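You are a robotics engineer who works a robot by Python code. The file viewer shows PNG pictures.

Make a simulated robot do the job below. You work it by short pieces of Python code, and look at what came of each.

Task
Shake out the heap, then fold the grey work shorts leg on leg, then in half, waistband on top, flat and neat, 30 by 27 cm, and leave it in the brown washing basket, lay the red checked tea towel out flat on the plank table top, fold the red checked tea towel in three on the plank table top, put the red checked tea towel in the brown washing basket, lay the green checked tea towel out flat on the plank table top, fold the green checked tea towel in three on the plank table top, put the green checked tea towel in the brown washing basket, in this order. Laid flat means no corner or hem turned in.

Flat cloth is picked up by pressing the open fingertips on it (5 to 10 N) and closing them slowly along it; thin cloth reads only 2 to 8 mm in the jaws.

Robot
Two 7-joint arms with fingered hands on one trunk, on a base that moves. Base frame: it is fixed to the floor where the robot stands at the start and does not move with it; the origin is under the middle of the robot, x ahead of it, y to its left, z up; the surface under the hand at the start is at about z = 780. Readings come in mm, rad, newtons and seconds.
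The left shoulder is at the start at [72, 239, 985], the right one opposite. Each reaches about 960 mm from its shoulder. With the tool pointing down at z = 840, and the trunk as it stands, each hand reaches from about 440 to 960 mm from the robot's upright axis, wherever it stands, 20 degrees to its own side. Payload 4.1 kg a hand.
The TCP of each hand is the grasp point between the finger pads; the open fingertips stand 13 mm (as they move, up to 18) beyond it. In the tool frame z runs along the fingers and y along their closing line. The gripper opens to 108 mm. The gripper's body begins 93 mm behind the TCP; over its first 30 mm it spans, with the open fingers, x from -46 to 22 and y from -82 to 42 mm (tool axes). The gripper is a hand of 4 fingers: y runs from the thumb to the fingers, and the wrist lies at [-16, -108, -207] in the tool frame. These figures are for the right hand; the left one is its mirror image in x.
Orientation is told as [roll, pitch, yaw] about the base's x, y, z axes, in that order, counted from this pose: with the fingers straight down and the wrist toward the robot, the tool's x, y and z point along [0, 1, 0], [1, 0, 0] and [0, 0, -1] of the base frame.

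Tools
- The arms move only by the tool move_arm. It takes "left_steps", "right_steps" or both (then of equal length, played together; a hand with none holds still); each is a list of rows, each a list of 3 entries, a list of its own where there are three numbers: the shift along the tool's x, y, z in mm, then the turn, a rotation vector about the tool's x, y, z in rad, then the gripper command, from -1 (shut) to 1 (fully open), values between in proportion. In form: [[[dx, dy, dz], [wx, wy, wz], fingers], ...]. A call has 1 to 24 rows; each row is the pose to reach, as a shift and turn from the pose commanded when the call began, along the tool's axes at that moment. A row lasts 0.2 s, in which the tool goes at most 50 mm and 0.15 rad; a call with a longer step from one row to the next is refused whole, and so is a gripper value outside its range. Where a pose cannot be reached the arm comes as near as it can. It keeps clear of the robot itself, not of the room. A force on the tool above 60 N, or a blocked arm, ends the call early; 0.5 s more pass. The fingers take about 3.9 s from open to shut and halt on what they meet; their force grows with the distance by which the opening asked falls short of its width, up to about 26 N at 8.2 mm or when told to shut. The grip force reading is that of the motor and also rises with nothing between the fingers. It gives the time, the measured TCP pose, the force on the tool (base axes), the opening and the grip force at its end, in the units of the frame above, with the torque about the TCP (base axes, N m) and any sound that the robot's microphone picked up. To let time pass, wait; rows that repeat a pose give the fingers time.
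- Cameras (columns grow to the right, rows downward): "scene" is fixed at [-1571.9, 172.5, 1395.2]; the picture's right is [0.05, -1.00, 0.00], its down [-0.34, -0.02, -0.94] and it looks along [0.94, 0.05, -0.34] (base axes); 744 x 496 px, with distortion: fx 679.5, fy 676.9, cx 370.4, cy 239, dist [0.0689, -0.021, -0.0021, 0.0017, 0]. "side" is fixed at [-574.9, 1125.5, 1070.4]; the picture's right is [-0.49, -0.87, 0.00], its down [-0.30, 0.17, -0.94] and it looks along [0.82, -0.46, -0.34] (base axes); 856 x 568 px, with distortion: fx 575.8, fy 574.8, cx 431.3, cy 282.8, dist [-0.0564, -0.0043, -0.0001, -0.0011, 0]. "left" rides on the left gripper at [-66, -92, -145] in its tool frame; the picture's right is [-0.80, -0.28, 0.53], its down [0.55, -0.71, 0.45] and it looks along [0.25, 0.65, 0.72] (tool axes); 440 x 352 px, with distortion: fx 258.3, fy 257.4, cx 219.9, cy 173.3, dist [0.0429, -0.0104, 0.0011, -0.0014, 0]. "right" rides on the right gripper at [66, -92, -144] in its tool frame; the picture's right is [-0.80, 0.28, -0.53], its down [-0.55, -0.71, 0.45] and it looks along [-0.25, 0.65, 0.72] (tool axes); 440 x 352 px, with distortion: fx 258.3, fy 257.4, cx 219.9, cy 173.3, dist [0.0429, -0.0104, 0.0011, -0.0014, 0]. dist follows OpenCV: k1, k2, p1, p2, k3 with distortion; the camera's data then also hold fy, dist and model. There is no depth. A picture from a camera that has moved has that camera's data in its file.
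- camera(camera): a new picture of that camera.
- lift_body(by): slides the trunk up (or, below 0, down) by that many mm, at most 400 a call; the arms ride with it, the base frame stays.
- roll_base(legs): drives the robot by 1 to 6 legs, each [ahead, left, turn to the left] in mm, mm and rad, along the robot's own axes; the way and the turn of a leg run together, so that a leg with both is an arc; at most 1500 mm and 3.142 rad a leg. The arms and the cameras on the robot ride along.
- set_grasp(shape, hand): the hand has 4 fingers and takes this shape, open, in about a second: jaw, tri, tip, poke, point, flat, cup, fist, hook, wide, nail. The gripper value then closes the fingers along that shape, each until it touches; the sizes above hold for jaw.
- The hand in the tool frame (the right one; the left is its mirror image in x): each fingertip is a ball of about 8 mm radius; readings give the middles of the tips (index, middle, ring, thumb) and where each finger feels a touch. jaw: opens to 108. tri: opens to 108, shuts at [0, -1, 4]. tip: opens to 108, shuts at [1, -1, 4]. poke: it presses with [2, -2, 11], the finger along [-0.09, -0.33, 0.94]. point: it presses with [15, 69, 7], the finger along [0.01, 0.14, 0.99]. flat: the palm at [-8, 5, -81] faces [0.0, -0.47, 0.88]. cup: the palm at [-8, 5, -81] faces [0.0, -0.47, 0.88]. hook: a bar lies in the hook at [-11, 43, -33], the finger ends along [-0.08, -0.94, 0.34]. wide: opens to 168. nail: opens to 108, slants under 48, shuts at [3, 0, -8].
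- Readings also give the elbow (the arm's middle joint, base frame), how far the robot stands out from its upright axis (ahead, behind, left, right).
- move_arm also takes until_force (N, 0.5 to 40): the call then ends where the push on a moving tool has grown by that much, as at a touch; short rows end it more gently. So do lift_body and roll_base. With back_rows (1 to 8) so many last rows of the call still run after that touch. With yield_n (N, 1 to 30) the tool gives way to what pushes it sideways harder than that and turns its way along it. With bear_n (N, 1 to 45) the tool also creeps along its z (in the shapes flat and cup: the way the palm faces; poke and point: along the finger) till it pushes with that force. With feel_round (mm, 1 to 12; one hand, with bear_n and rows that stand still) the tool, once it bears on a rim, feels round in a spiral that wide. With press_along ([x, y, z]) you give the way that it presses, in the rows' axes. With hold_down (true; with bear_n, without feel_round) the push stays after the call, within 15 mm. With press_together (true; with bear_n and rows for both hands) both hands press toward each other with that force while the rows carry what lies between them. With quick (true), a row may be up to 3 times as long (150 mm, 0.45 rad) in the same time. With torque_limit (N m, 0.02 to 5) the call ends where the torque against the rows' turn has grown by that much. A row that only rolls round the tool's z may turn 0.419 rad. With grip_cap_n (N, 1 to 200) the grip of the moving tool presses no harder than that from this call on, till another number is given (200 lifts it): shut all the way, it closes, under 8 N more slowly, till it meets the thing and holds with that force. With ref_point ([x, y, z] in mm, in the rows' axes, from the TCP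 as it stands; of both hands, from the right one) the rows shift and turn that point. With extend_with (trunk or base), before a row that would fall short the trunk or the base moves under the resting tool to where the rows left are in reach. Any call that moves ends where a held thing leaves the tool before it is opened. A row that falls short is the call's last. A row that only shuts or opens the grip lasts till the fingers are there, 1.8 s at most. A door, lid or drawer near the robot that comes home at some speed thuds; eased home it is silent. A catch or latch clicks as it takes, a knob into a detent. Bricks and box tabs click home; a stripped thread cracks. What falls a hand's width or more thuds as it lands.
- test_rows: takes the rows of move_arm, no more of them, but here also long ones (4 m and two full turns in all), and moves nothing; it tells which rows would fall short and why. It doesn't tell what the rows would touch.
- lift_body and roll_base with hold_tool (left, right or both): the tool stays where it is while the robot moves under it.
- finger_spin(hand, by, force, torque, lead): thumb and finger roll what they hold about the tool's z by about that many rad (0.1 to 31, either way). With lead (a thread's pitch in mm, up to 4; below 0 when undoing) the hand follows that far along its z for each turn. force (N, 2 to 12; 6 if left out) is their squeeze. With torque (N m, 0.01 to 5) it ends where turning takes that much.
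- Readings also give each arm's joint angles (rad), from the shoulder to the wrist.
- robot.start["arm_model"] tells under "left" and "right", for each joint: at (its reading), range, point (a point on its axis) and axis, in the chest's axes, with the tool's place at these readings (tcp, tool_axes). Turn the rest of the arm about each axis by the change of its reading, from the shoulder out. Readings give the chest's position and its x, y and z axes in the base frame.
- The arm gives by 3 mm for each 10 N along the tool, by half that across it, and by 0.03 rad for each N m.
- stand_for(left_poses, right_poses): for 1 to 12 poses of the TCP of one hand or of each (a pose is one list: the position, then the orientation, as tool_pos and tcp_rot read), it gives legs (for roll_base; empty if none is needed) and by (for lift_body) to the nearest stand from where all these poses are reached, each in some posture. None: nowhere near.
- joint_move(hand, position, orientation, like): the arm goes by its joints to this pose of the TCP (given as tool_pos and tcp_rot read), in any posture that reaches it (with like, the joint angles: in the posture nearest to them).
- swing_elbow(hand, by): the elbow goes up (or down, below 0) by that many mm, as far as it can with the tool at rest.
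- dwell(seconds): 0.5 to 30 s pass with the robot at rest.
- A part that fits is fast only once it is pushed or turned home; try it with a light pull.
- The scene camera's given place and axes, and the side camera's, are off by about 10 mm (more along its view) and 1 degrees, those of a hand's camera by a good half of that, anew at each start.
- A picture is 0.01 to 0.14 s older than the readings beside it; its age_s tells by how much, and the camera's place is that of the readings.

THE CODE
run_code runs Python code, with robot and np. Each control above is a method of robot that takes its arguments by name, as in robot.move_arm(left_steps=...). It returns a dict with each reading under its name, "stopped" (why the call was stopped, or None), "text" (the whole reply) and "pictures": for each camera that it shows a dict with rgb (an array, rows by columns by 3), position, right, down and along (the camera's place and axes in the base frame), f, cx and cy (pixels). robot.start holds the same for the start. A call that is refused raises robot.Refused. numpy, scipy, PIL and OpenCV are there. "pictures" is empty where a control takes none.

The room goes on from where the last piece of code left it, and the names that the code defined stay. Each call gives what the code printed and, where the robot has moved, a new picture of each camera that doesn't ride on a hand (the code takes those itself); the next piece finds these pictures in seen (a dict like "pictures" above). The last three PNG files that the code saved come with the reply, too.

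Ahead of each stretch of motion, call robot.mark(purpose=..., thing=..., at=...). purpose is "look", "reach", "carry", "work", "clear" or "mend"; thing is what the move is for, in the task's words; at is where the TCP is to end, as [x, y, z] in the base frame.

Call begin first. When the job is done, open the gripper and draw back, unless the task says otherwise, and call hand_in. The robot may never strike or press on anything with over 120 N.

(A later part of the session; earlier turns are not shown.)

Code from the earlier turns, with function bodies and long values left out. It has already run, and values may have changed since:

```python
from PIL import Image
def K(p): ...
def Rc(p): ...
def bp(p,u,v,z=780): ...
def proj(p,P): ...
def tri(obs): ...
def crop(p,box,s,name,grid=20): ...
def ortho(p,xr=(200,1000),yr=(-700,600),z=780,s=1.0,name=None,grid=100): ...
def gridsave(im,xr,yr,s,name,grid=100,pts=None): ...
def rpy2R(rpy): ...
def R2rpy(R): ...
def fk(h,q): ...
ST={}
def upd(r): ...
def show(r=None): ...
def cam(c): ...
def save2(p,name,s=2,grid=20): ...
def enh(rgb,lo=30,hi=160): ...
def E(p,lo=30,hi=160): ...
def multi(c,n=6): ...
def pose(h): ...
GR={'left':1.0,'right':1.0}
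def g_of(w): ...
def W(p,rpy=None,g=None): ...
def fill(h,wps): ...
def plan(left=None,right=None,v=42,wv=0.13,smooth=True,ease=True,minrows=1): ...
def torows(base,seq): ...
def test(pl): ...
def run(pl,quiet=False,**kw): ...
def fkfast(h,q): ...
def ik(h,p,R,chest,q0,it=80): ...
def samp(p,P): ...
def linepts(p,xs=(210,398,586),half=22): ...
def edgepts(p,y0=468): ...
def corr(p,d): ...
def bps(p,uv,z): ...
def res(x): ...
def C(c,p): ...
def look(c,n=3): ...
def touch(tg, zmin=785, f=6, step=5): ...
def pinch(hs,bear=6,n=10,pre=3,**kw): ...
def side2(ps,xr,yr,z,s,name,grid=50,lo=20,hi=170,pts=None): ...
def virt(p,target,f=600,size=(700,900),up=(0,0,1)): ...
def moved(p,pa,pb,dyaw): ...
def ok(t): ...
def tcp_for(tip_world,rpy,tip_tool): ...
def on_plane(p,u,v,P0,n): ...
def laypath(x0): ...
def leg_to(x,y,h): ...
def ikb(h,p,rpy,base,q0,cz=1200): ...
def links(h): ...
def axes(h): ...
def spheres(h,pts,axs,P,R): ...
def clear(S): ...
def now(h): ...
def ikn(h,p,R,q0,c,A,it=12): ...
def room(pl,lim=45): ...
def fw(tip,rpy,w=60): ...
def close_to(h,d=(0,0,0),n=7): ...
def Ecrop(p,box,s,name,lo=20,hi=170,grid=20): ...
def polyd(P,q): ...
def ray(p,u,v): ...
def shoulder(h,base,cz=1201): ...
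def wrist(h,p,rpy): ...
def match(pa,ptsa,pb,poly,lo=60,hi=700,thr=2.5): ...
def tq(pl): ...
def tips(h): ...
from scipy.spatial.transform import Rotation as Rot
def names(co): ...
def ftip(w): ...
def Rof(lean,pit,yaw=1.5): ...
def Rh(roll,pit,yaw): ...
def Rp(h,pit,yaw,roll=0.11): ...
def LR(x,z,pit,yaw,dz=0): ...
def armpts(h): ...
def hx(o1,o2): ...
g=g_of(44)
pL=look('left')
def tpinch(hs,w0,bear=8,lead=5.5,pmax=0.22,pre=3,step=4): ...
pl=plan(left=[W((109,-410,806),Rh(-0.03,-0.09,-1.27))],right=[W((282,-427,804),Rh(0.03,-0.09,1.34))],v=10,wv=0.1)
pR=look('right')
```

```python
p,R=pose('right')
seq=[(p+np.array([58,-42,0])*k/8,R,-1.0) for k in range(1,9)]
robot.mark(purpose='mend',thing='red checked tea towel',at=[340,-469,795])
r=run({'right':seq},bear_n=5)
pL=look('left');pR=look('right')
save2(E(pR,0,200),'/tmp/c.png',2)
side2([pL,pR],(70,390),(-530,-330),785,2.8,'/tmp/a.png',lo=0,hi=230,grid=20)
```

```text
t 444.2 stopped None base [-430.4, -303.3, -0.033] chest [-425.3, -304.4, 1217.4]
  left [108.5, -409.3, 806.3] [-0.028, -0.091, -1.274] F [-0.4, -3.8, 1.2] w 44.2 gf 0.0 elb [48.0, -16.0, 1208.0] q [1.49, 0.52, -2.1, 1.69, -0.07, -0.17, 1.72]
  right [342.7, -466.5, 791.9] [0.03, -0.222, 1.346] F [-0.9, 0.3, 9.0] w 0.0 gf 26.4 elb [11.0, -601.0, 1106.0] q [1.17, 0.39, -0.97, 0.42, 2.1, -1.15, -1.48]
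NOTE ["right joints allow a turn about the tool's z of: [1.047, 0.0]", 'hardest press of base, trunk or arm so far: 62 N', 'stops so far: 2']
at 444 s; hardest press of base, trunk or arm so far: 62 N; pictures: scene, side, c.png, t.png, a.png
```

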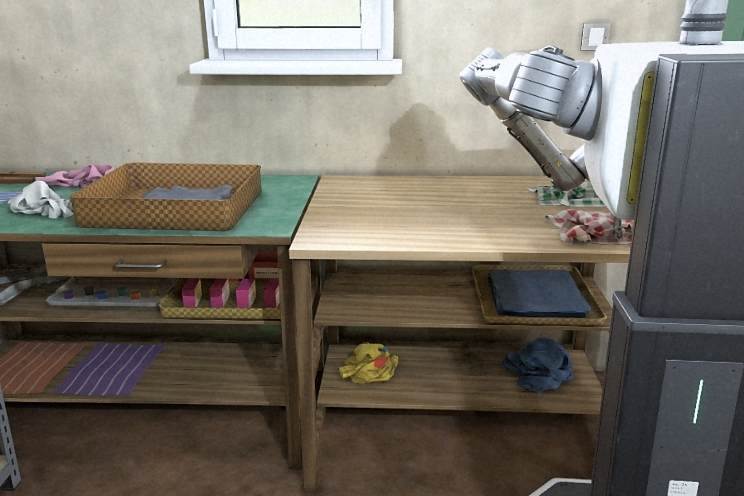

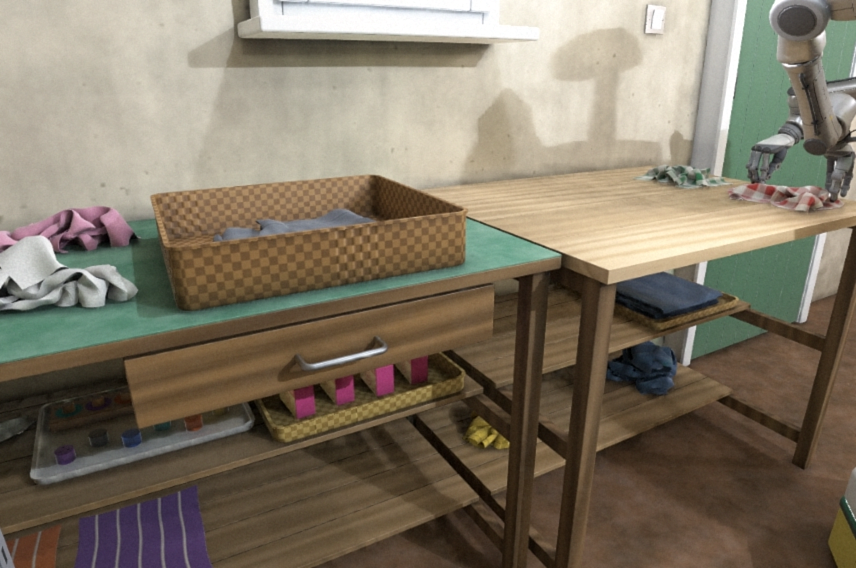

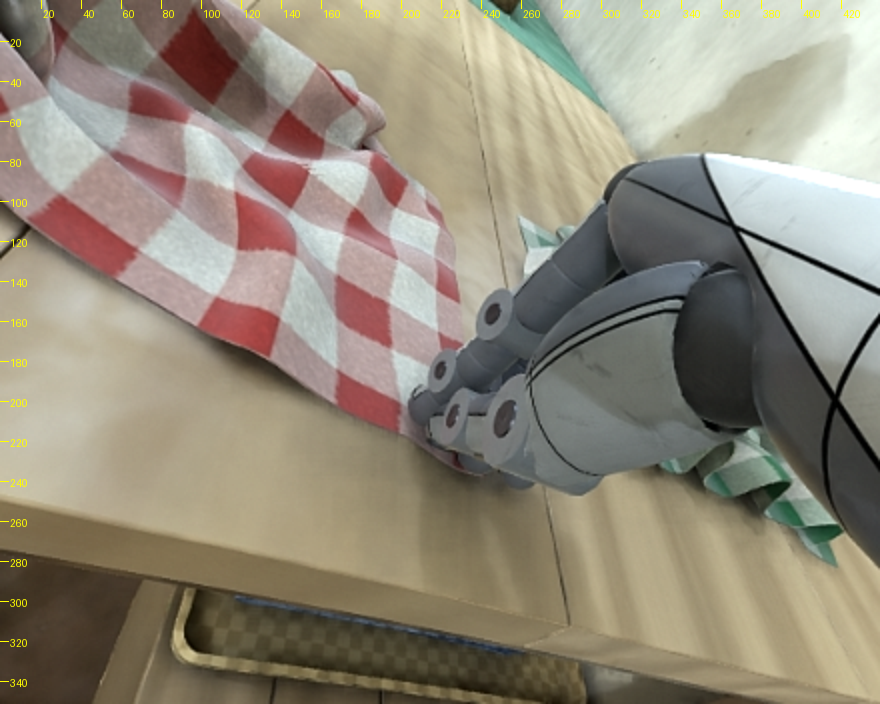

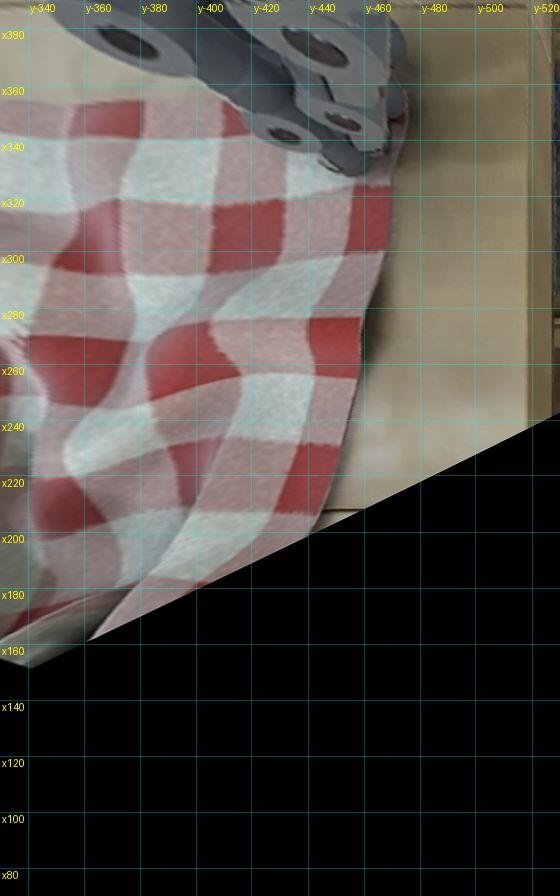

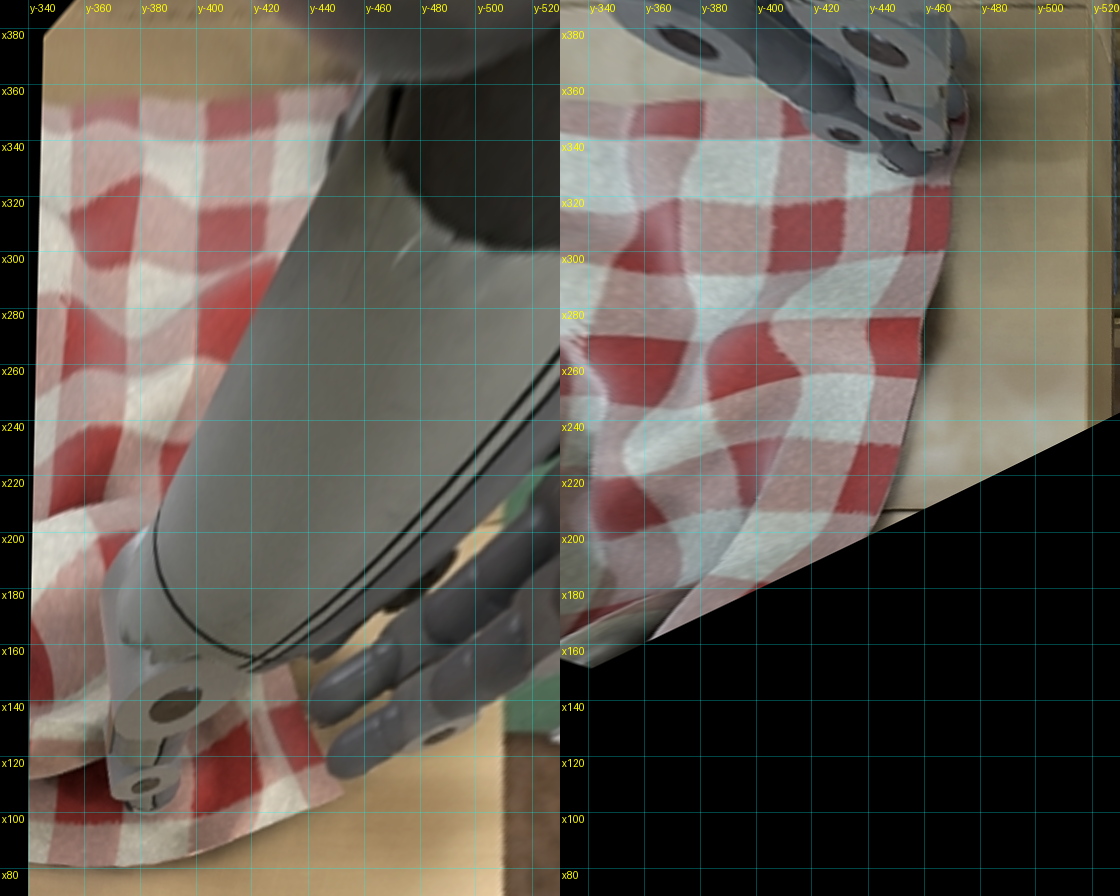

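```python
g=g_of(46);p,R=pose('right');RA=Rh(0.02,-0.04,1.5)
seq=[(p+[0,0,9],R,-1.0)]+plan(right=[W(p+[0,0,12],R,g),W((336,-434,816),RA,g)],v=10,wv=0.05)['right'][1:]
seq=[seq[0]]+[(a,b,g) for a,b,c in seq[1:]]
robot.mark(purpose='mend',thing='red checked tea towel',at=[336,-434,816])
run({'right':seq},quiet=True)
r=upd(robot.roll_base(legs=[leg_to(-300,-300,0.24)],hold_tool='both'));show()
pL=look('left');pR=look('right')
save2(E(pR,0,200),'/tmp/c.png',2)
side2([pL,pR],(70,390),(-530,-330),785,2.8,'/tmp/a.png',lo=0,hi=230,grid=20)
```

```text
NOTE ["right joints allow a turn about the tool's z of: [0.524, 0.0]", 'hardest press of base, trunk or arm so far: 62 N', 'stops so far: 2']
t 449.6 stopped None base [-296.7, -301.7, 0.246] chest [-295.0, -301.8, 1217.6]
  left [108.6, -406.8, 806.4] [-0.031, -0.091, -1.262] F [2.0, -1.5, 1.3] w 44.2 gf 0.1 elb [111.0, -8.0, 1205.0] q [1.57, 0.22, -2.13, 1.85, -0.06, -0.37, 1.73]
  right [333.2, -430.3, 812.3] [0.024, -0.038, 1.506] F [1.5, 0.8, 0.1] w 43.8 gf 0.0 elb [134.0, -757.0, 1191.0] q [1.02, 1.23, -1.42, 1.82, 1.91, -0.57, -0.78]
at 450 s; hardest press of base, trunk or arm so far: 62 N; pictures: scene, side, c.png, t.png, a.png
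```

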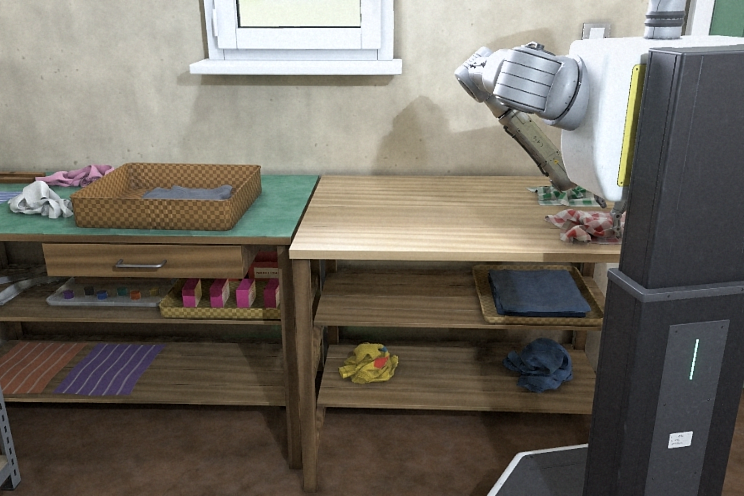

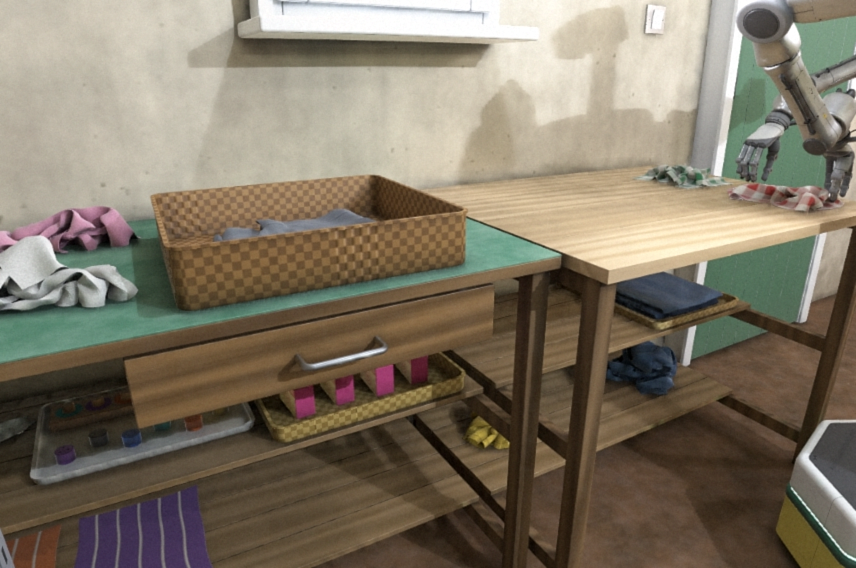

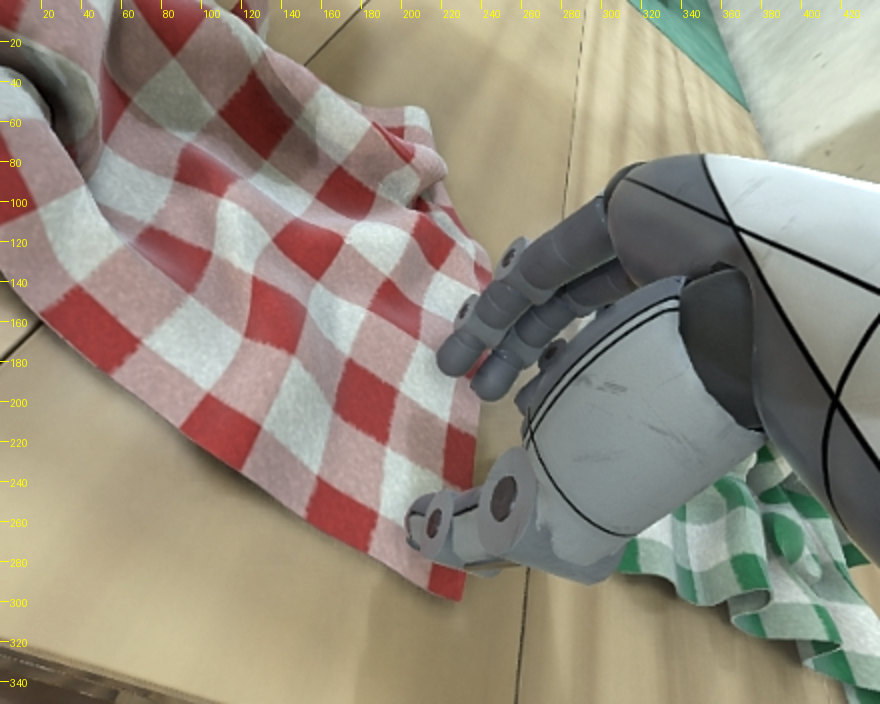

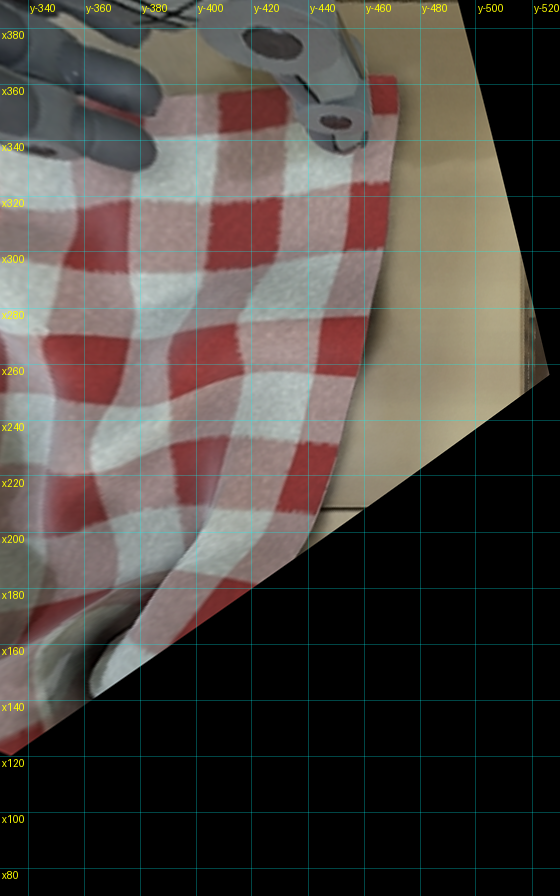

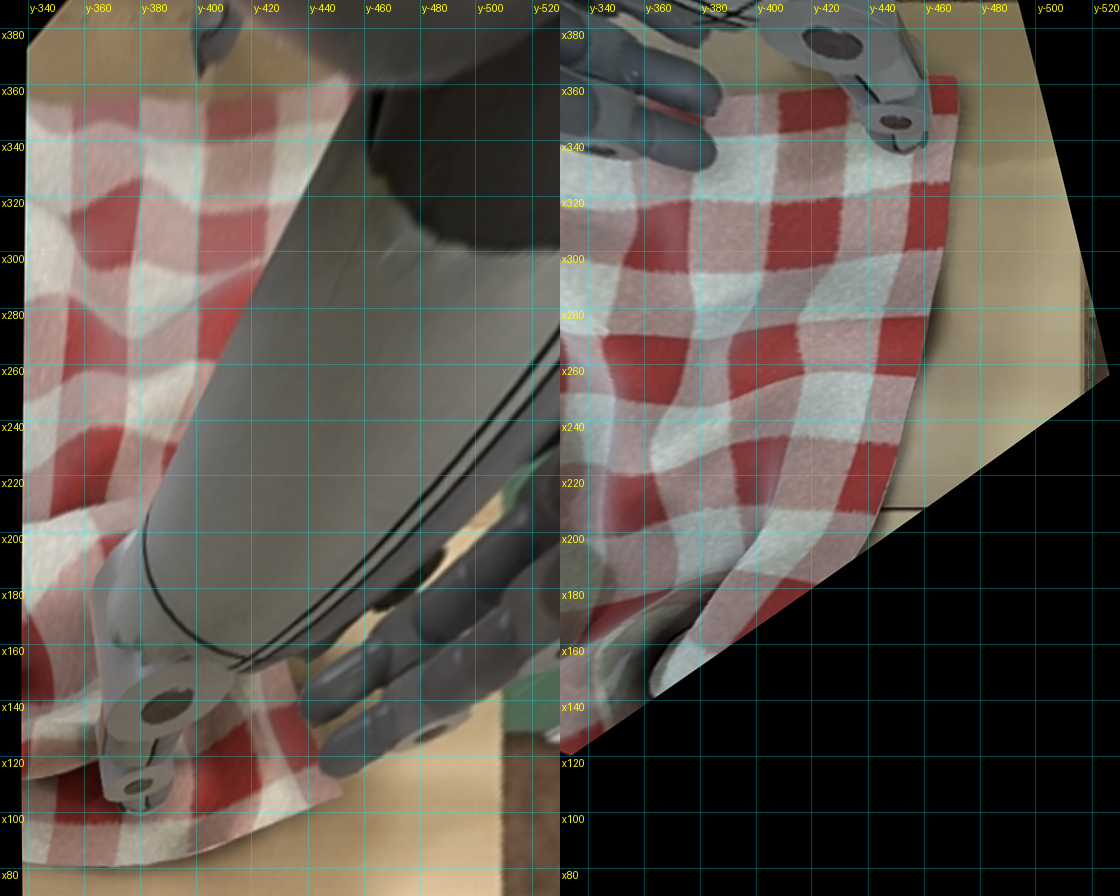

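```python
pl=plan(right=[W((337,-432,803),Rh(0.0,-0.045,1.6),g_of(44))],v=10,wv=0.1)
robot.mark(purpose='reach',thing='red checked tea towel',at=[337,-432,794])
run(pl,quiet=True)
touch({'right':None},zmin=790,f=6,step=3)
print(ST['right_fingertips'])
tpinch(['right'],44,bear=10,lead=2.8,pmax=0.11,pre=4)
pR=look('right');Ecrop(pR,(100,130,300,310),4,'/tmp/c.png',lo=0,hi=200)
```

```text
NOTE ["right joints allow a turn about the tool's z of: [0.175, -2.793]", 'hardest press of base, trunk or arm so far: 62 N', 'stops so far: 2']
t 452.2 stopped stopped in row 5 (right hand): the force on the tool changed by as much as was asked; the commanded pose now lies on the row's line, as far along as the tool got base [-296.7, -301.7, 0.246] chest [-295.0, -301.5, 1217.6]
  left [109.0, -406.5, 806.2] [-0.033, -0.091, -1.262] F [2.3, -2.3, 1.7] w 44.2 gf 0.0 elb [111.0, -8.0, 1205.0] q [1.57, 0.22, -2.13, 1.85, -0.06, -0.37, 1.73]
  right [337.3, -431.3, 795.3] [0.003, -0.04, 1.597] F [0.6, -1.3, 1.6] w 43.0 gf 0.2 elb [136.0, -750.0, 1173.0] q [0.98, 1.19, -1.37, 1.74, 1.97, -0.64, -0.94]
NOTE ["right joints allow a turn about the tool's z of: [0.175, -2.793]", 'hardest press of base, trunk or arm so far: 62 N', 'stops so far: 2', "stopped in row 5 (right hand): the force on the tool changed by as much as was asked; the commanded pose now lies on the row's line, as far along as the tool got"]
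[[8.1, 28.8, 3.6], [-9.9, 29.7, 4.5], [-27.3, 30.4, -0.4], [-2.8, -30.5, 3.4]]
t 455.5 stopped None base [-296.7, -301.7, 0.246] chest [-295.8, -301.6, 1217.6]
  left [108.8, -406.4, 806.4] [-0.031, -0.091, -1.262] F [2.2, -1.8, 1.5] w 44.2 gf 0.0 elb [111.0, -8.0, 1205.0] q [1.57, 0.22, -2.13, 1.84, -0.06, -0.36, 1.73]
  right [338.4, -431.6, 795.5] [0.0, -0.108, 1.6] F [0.4, -2.5, 7.4] w 0.3 gf 0.1 elb [129.0, -756.0, 1161.0] q [0.92, 1.19, -1.29, 1.71, 2.06, -0.65, -1.06]
['left_fingertips: [[-8.8, 30.7, 4.1], [9.7, 29.7, 4.2], [28.6, 30.0, 0.5], [3.1, -30.5, 2.0]]', 'right_fingertips: [[9.1, 5.8, 5.7], [-9.1, 6.0, 3.5], [-27.4, 3.8, 0.2], [0.3, -13.8, 3.6]]', 'hardest press of base, trunk or arm so far: 62 N', 'stops so far: 2']
at 456 s; hardest press of base, trunk or arm so far: 62 N; pictures: scene, side, c.png
```

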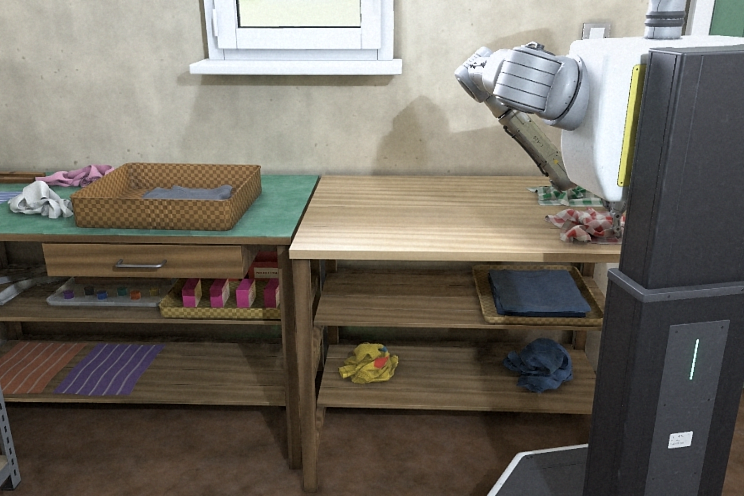

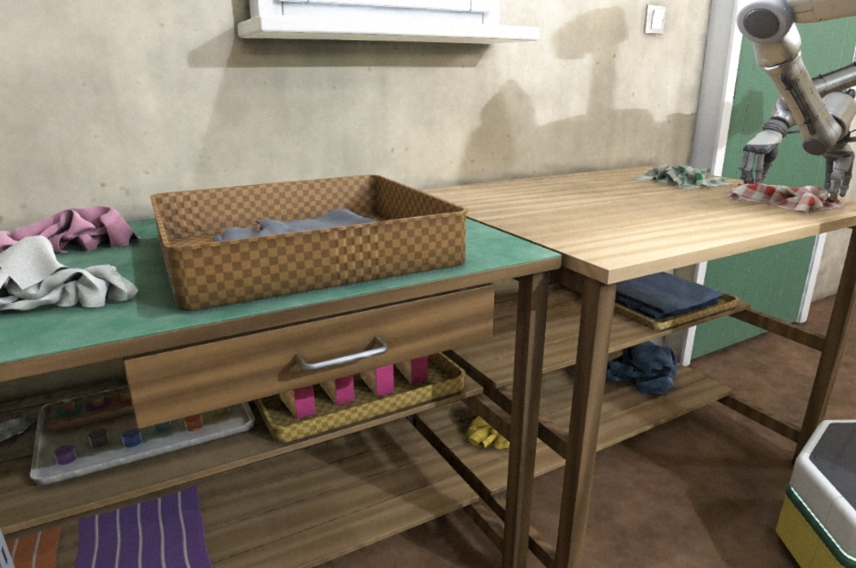

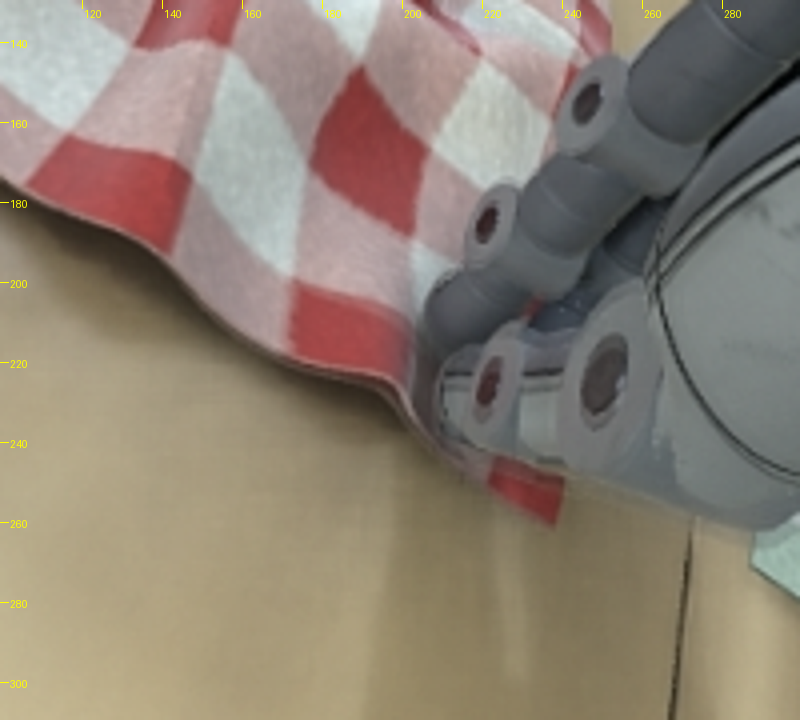

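```python
g=g_of(56);p,R=pose('right');RA=Rh(0.0,-0.02,1.58)
seq=[(p+[0,0,8],R,-1.0)]+[(p+np.array([0,3*k,12]),RA,g) for k in range(1,9)]
robot.mark(purpose='mend',thing='red checked tea towel',at=[338,-408,808])
run({'right':seq})
print(ST['right_fingertips'],[ (k,ST[k]) for k in ST if 'torque' in k])
pL=look('left');pR=look('right')
save2(E(pR,0,200),'/tmp/c.png',2)
side2([pL,pR],(220,390),(-500,-310),785,4,'/tmp/a.png',lo=0,hi=230,grid=20)
```

```text
t 457.9 stopped None base [-296.7, -301.7, 0.246] chest [-294.7, -301.3, 1217.6]
  left [109.1, -406.4, 806.2] [-0.033, -0.091, -1.262] F [1.1, -0.7, 1.5] w 44.2 gf 0.0 elb [111.0, -8.0, 1205.0] q [1.57, 0.22, -2.13, 1.85, -0.06, -0.37, 1.73]
  right [337.3, -407.2, 803.1] [0.002, -0.024, 1.578] F [1.1, -1.1, 0.5] w 53.6 gf 0.1 elb [145.0, -740.0, 1176.0] q [1.02, 1.16, -1.4, 1.78, 1.87, -0.6, -0.79]
NOTE ["right joints allow a turn about the tool's z of: [0.175, -2.793]", 'hardest press of base, trunk or arm so far: 62 N', 'stops so far: 2']
[[9.3, 35.3, 4.0], [-8.9, 36.0, 4.1], [-26.5, 36.5, -0.7], [-2.6, -36.6, 2.8]] [('left_torque', [0.4, 0.38, -0.09]), ('right_torque', [0.12, 0.15, 0.17])]
at 458 s; hardest press of base, trunk or arm so far: 62 N; pictures: scene, side, c.png, t.png, a.png
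```

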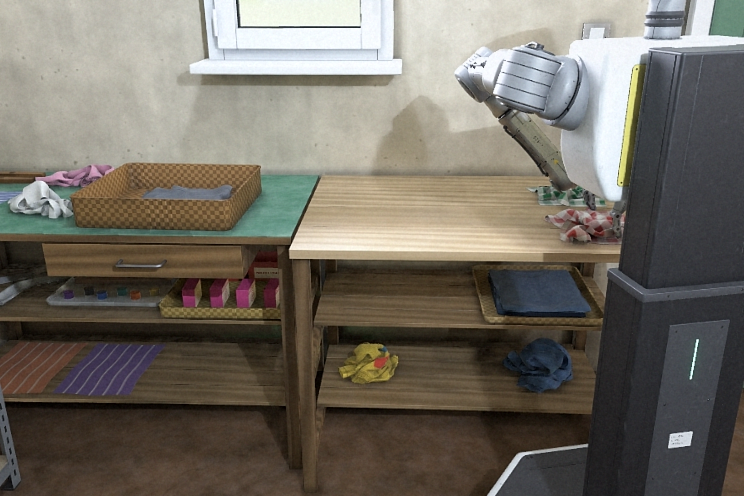

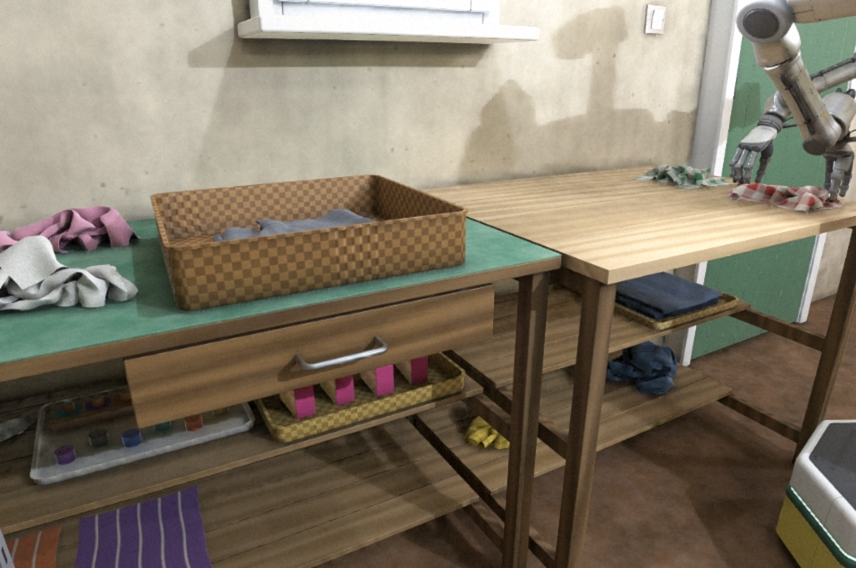

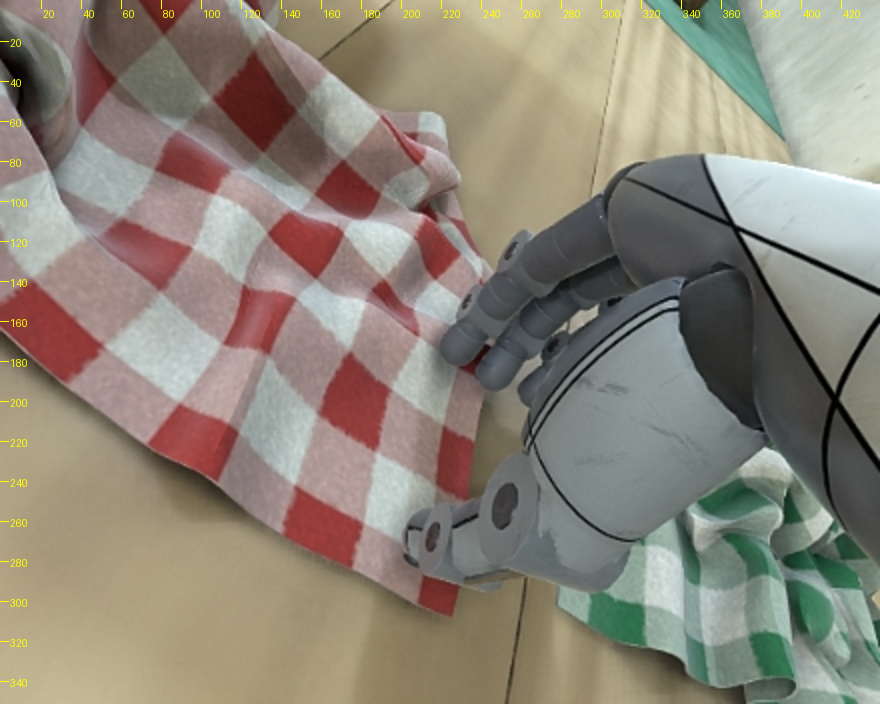

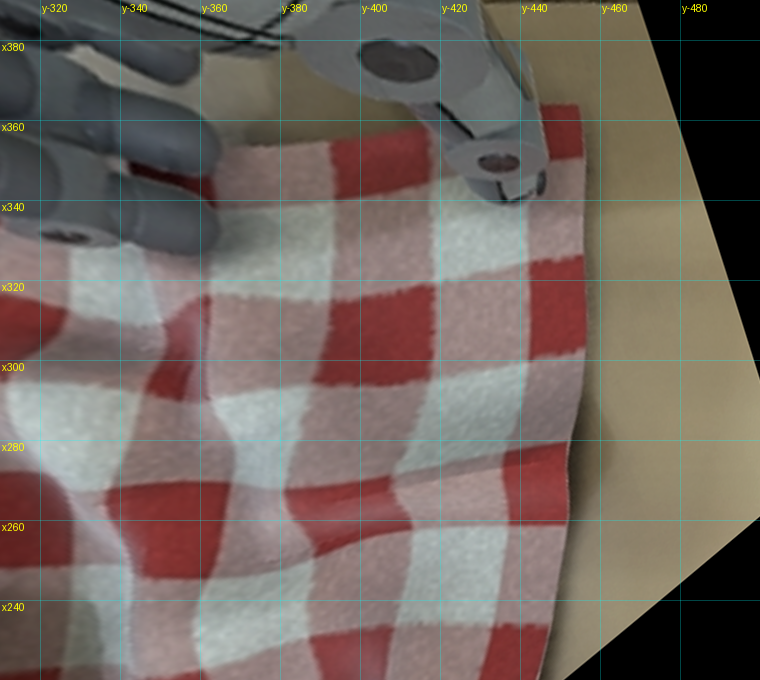

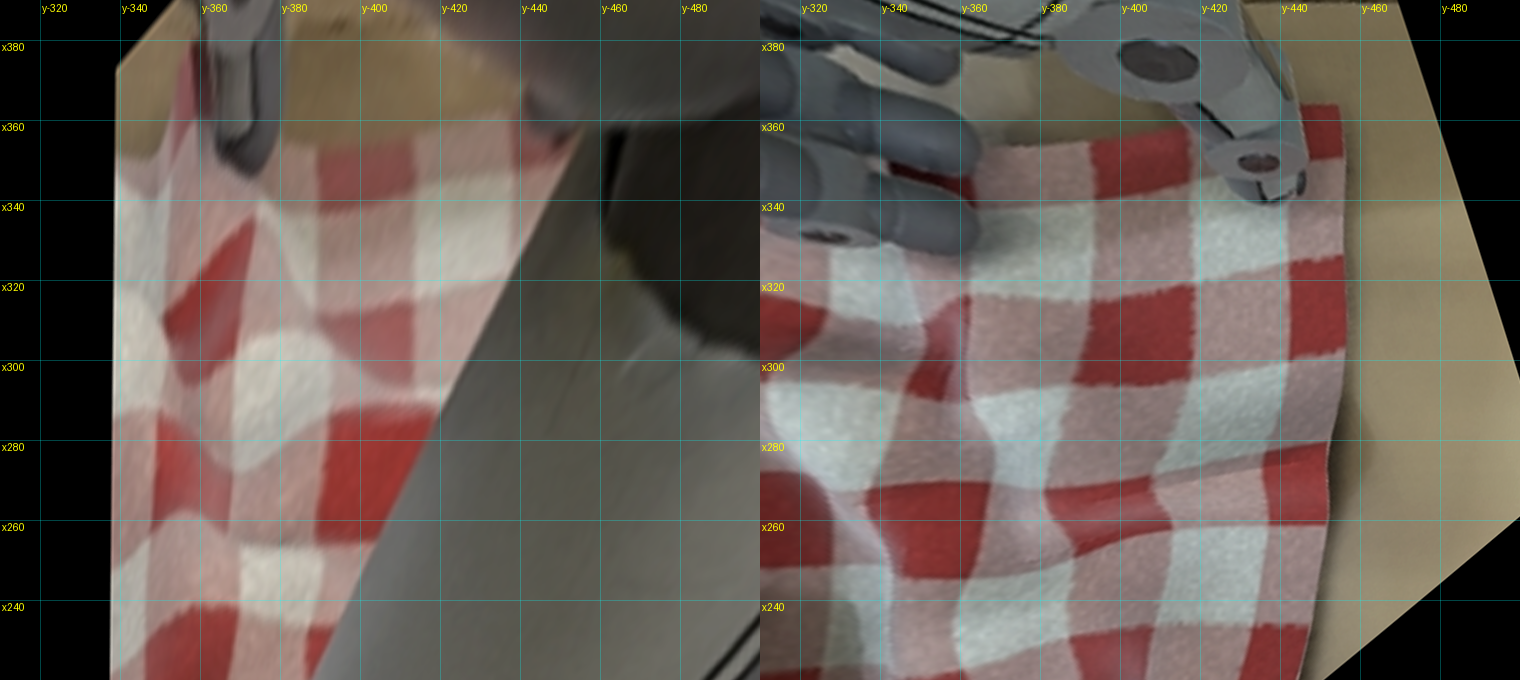

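```python
pl=plan(right=[W((337,-413,802),Rh(0.0,-0.02,1.6),g_of(48))],v=10,wv=0.1)
robot.mark(purpose='reach',thing='red checked tea towel',at=[337,-413,794])
run(pl,quiet=True)
touch({'right':None},zmin=790,f=6,step=3)
def stepc(h,ws,dp=0,bear=12):
    p,R=pose(h);n=len(ws);rows=[]
    for i,w in enumerate(ws):
        ax=R.T@(Rot.from_euler('z',ST[h+'_tcp_rot'][2]).as_matrix()@np.array([0,dp*(i+1)/n,0]))
        rows.append([[0,0,0],ax.round(4).tolist(),g_of(w)])
    r=upd(robot.move_arm(**{h+'_steps':rows},bear_n=bear));GR[h]=g_of(ws[-1])
    print(r['stopped'],ST[h+'_tool_pos'],ST[h+'_tcp_rot'],'F',ST[h+'_force'] if h+'_force' in ST else [ST[k] for k in ST if k.startswith(h) and 'force' in k],'T',ST[h+'_torque'],'w',ST[h+'_grip_width'],ST[h+'_fingertips'])
    return r
print(ST['right_torque'])
stepc('right',[48]*4);p1=look('right')
stepc('right',[44,40,40]);p2=look('right')
ims=[ortho(E(p,0,200),(290,380),(-470,-350),z=784,s=6) for p in (p1,p2)]
for i,im in enumerate(ims): gridsave(im,(290,380),(-470,-350),6,f'/tmp/t{i}.png',10)
Image.fromarray(np.hstack([np.array(Image.open(f'/tmp/t{i}.png')) for i in range(2)])).save('/tmp/a.png')
```

```text
NOTE ["right joints allow a turn about the tool's z of: [0.175, -2.793]", 'hardest press of base, trunk or arm so far: 62 N', 'stops so far: 2']
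t 460.1 stopped stopped in row 5 (right hand): the force on the tool changed by as much as was asked; the commanded pose now lies on the row's line, as far along as the tool got base [-296.7, -301.7, 0.246] chest [-295.2, -301.3, 1217.6]
  left [108.9, -406.5, 806.3] [-0.033, -0.091, -1.262] F [1.3, -0.4, 1.7] w 44.2 gf 0.0 elb [111.0, -8.0, 1205.0] q [1.57, 0.22, -2.13, 1.85, -0.06, -0.37, 1.73]
  right [337.4, -413.3, 794.8] [-0.004, -0.019, 1.602] F [1.8, 0.8, 2.6] w 47.3 gf 0.1 elb [144.0, -740.0, 1170.0] q [1.0, 1.16, -1.39, 1.76, 1.88, -0.62, -0.85]
NOTE ["right joints allow a turn about the tool's z of: [0.175, -2.793]", 'hardest press of base, trunk or arm so far: 62 N', 'stops so far: 2', "stopped in row 5 (right hand): the force on the tool changed by as much as was asked; the commanded pose now lies on the row's line, as far along as the tool got"]
[-0.08, 0.15, 0.29]
None [337.3, -412.9, 793.8] [-0.007, -0.014, 1.602] F [[1.5, 0.4, 11.5], 0.0, [2.02, 0.38, 8.5]] T [-0.38, 0.14, 0.19] w 48.9 [[9.0, 32.2, 4.1], [-8.1, 32.7, 3.7], [-26.9, 32.0, -0.1], [-1.9, -32.7, 2.9]]
None [337.6, -411.5, 791.7] [-0.007, -0.026, 1.604] F [[-0.9, 0.8, 9.8], 2.4, [0.0, 0.37, 8.03]] T [0.29, 0.01, 0.11] w 29.8 [[7.6, 17.8, 2.9], [-8.0, 20.9, 4.2], [-26.8, 18.5, -0.1], [0.2, -14.0, 0.6]]
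at 463 s; hardest press of base, trunk or arm so far: 62 N; pictures: scene, side, t0.png, t1.png, a.png
```

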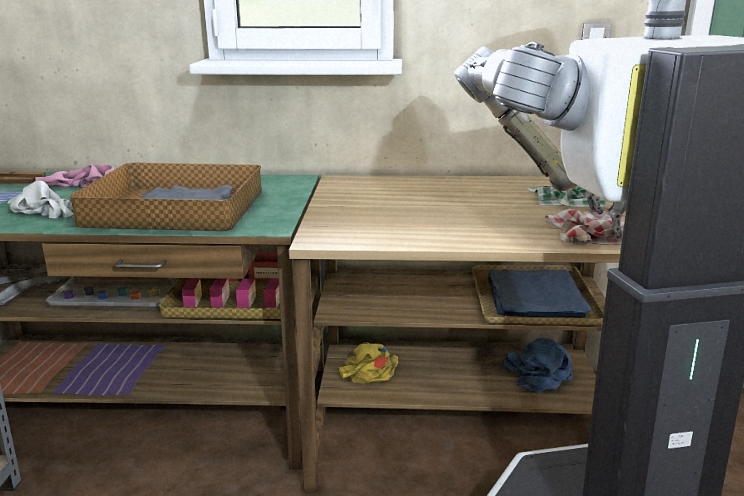

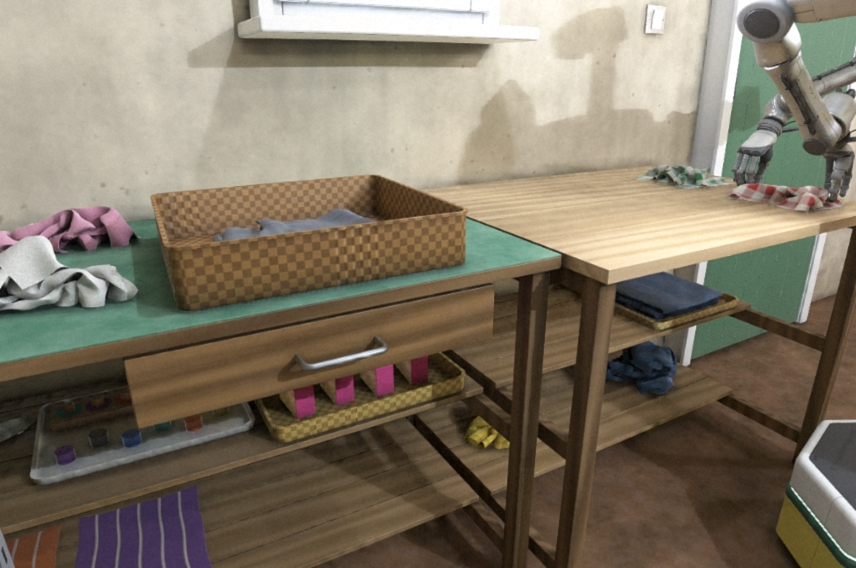

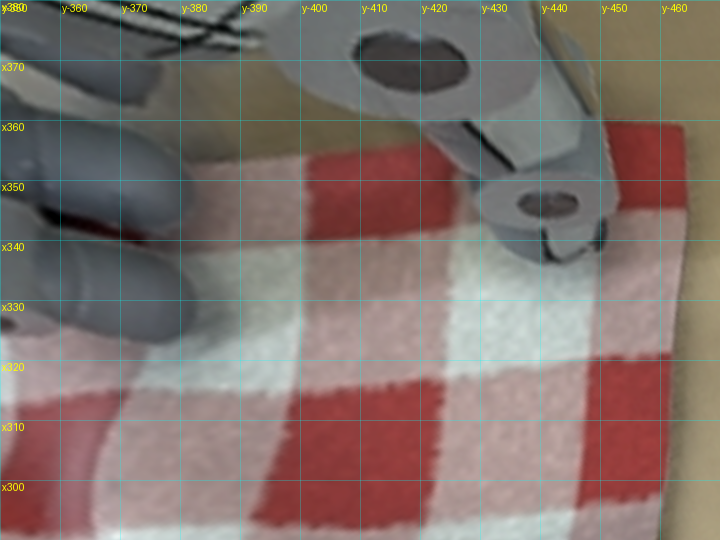

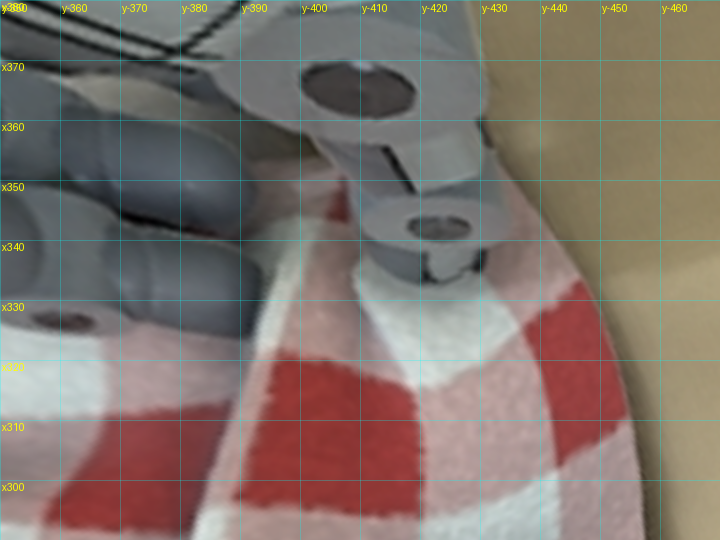

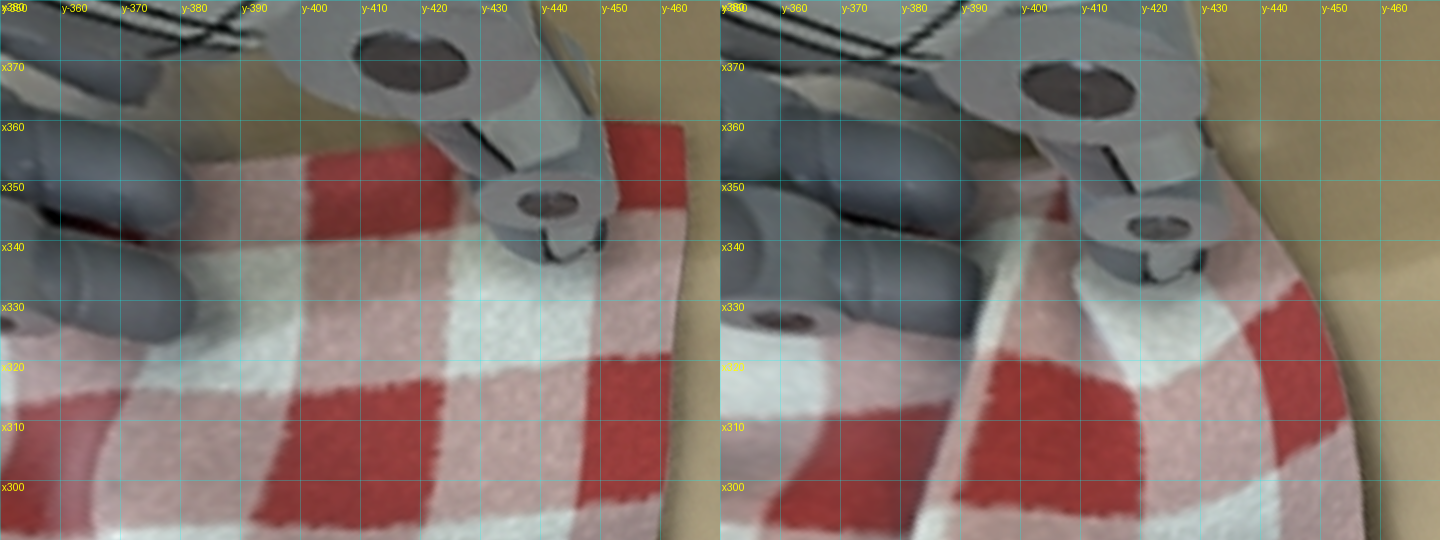

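```python
stepc('right',[24,16,0,0,0,0],dp=-0.015)
pR=look('right');Ecrop(pR,(100,130,300,310),4,'/tmp/c.png',lo=0,hi=200)
pl=plan(left=[W((109,-409,803),Rh(0.0,-0.02,-1.27),g_of(44))],v=10,wv=0.1)
robot.mark(purpose='reach',thing='red checked tea towel',at=[109,-409,794])
run(pl,quiet=True)
touch({'left':None},zmin=790,f=6,step=3)
stepc('left',[44,44,44,44,40,36,32,28,24,20,16,0,0,0,0],dp=-0.02)
pL=look('left');Ecrop(pL,(140,120,400,330),4,'/tmp/b.png',lo=0,hi=220);show()
```

```text
None [337.9, -411.2, 792.3] [-0.004, -0.038, 1.604] F [[2.3, 1.7, 14.5], 26.1, [0.0, 0.37, 8.03]] T [0.13, 0.03, 0.05] w 13.1 [[9.0, 13.0, 3.0], [-10.4, 12.3, 2.2], [-26.4, 8.2, 0.1], [2.6, -3.7, -0.8]]
NOTE ["left joints allow a turn about the tool's z of: [1.571, -2.269]", 'hardest press of base, trunk or arm so far: 62 N', 'stops so far: 2']
t 467.5 stopped stopped in row 5 (left hand): the force on the tool changed by as much as was asked; the commanded pose now lies on the row's line, as far along as the tool got base [-296.8, -301.7, 0.246] chest [-295.6, -301.4, 1217.5]
  left [110.3, -410.1, 794.0] [-0.002, -0.023, -1.272] F [2.4, -1.3, 2.3] w 44.5 gf 0.1 elb [115.0, -40.0, 1219.0] q [1.63, 0.14, -2.17, 1.82, 0.02, -0.37, 1.73]
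  right [338.2, -411.4, 793.7] [-0.002, -0.042, 1.604] F [0.2, -1.0, 3.6] w 9.4 gf 25.7 elb [142.0, -741.0, 1165.0] q [0.98, 1.15, -1.36, 1.75, 1.91, -0.63, -0.89]
NOTE ["left joints allow a turn about the tool's z of: [1.571, -2.269]", 'hardest press of base, trunk or arm so far: 62 N', 'stops so far: 2', "stopped in row 5 (left hand): the force on the tool changed by as much as was asked; the commanded pose now lies on the row's line, as far along as the tool got"]
None [111.0, -410.4, 791.8] [0.0, -0.047, -1.272] F [[1.5, -1.3, 14.9], 25.5, [1.68, -0.55, 1.32]] T [0.28, 0.31, 0.16] w 9.0 [[-7.8, 11.4, 2.7], [10.2, 8.2, 2.0], [28.4, 8.1, 0.8], [-1.5, -1.6, -0.4]]
t 471.0 stopped None base [-296.7, -301.7, 0.246] chest [-296.4, -301.1, 1217.7]
  left [111.0, -410.4, 791.8] [0.0, -0.047, -1.272] F [1.5, -1.3, 14.9] w 9.0 gf 25.5 elb [114.0, -31.0, 1207.0] q [1.6, 0.16, -2.16, 1.81, -0.01, -0.38, 1.72]
  right [338.8, -411.3, 794.6] [-0.003, -0.04, 1.604] F [1.5, -1.4, 5.8] w 4.9 gf 25.7 elb [143.0, -741.0, 1165.0] q [0.98, 1.15, -1.36, 1.74, 1.91, -0.63, -0.89]
at 471 s; hardest press of base, trunk or arm so far: 62 N; pictures: scene, side, c.png, b.png
```

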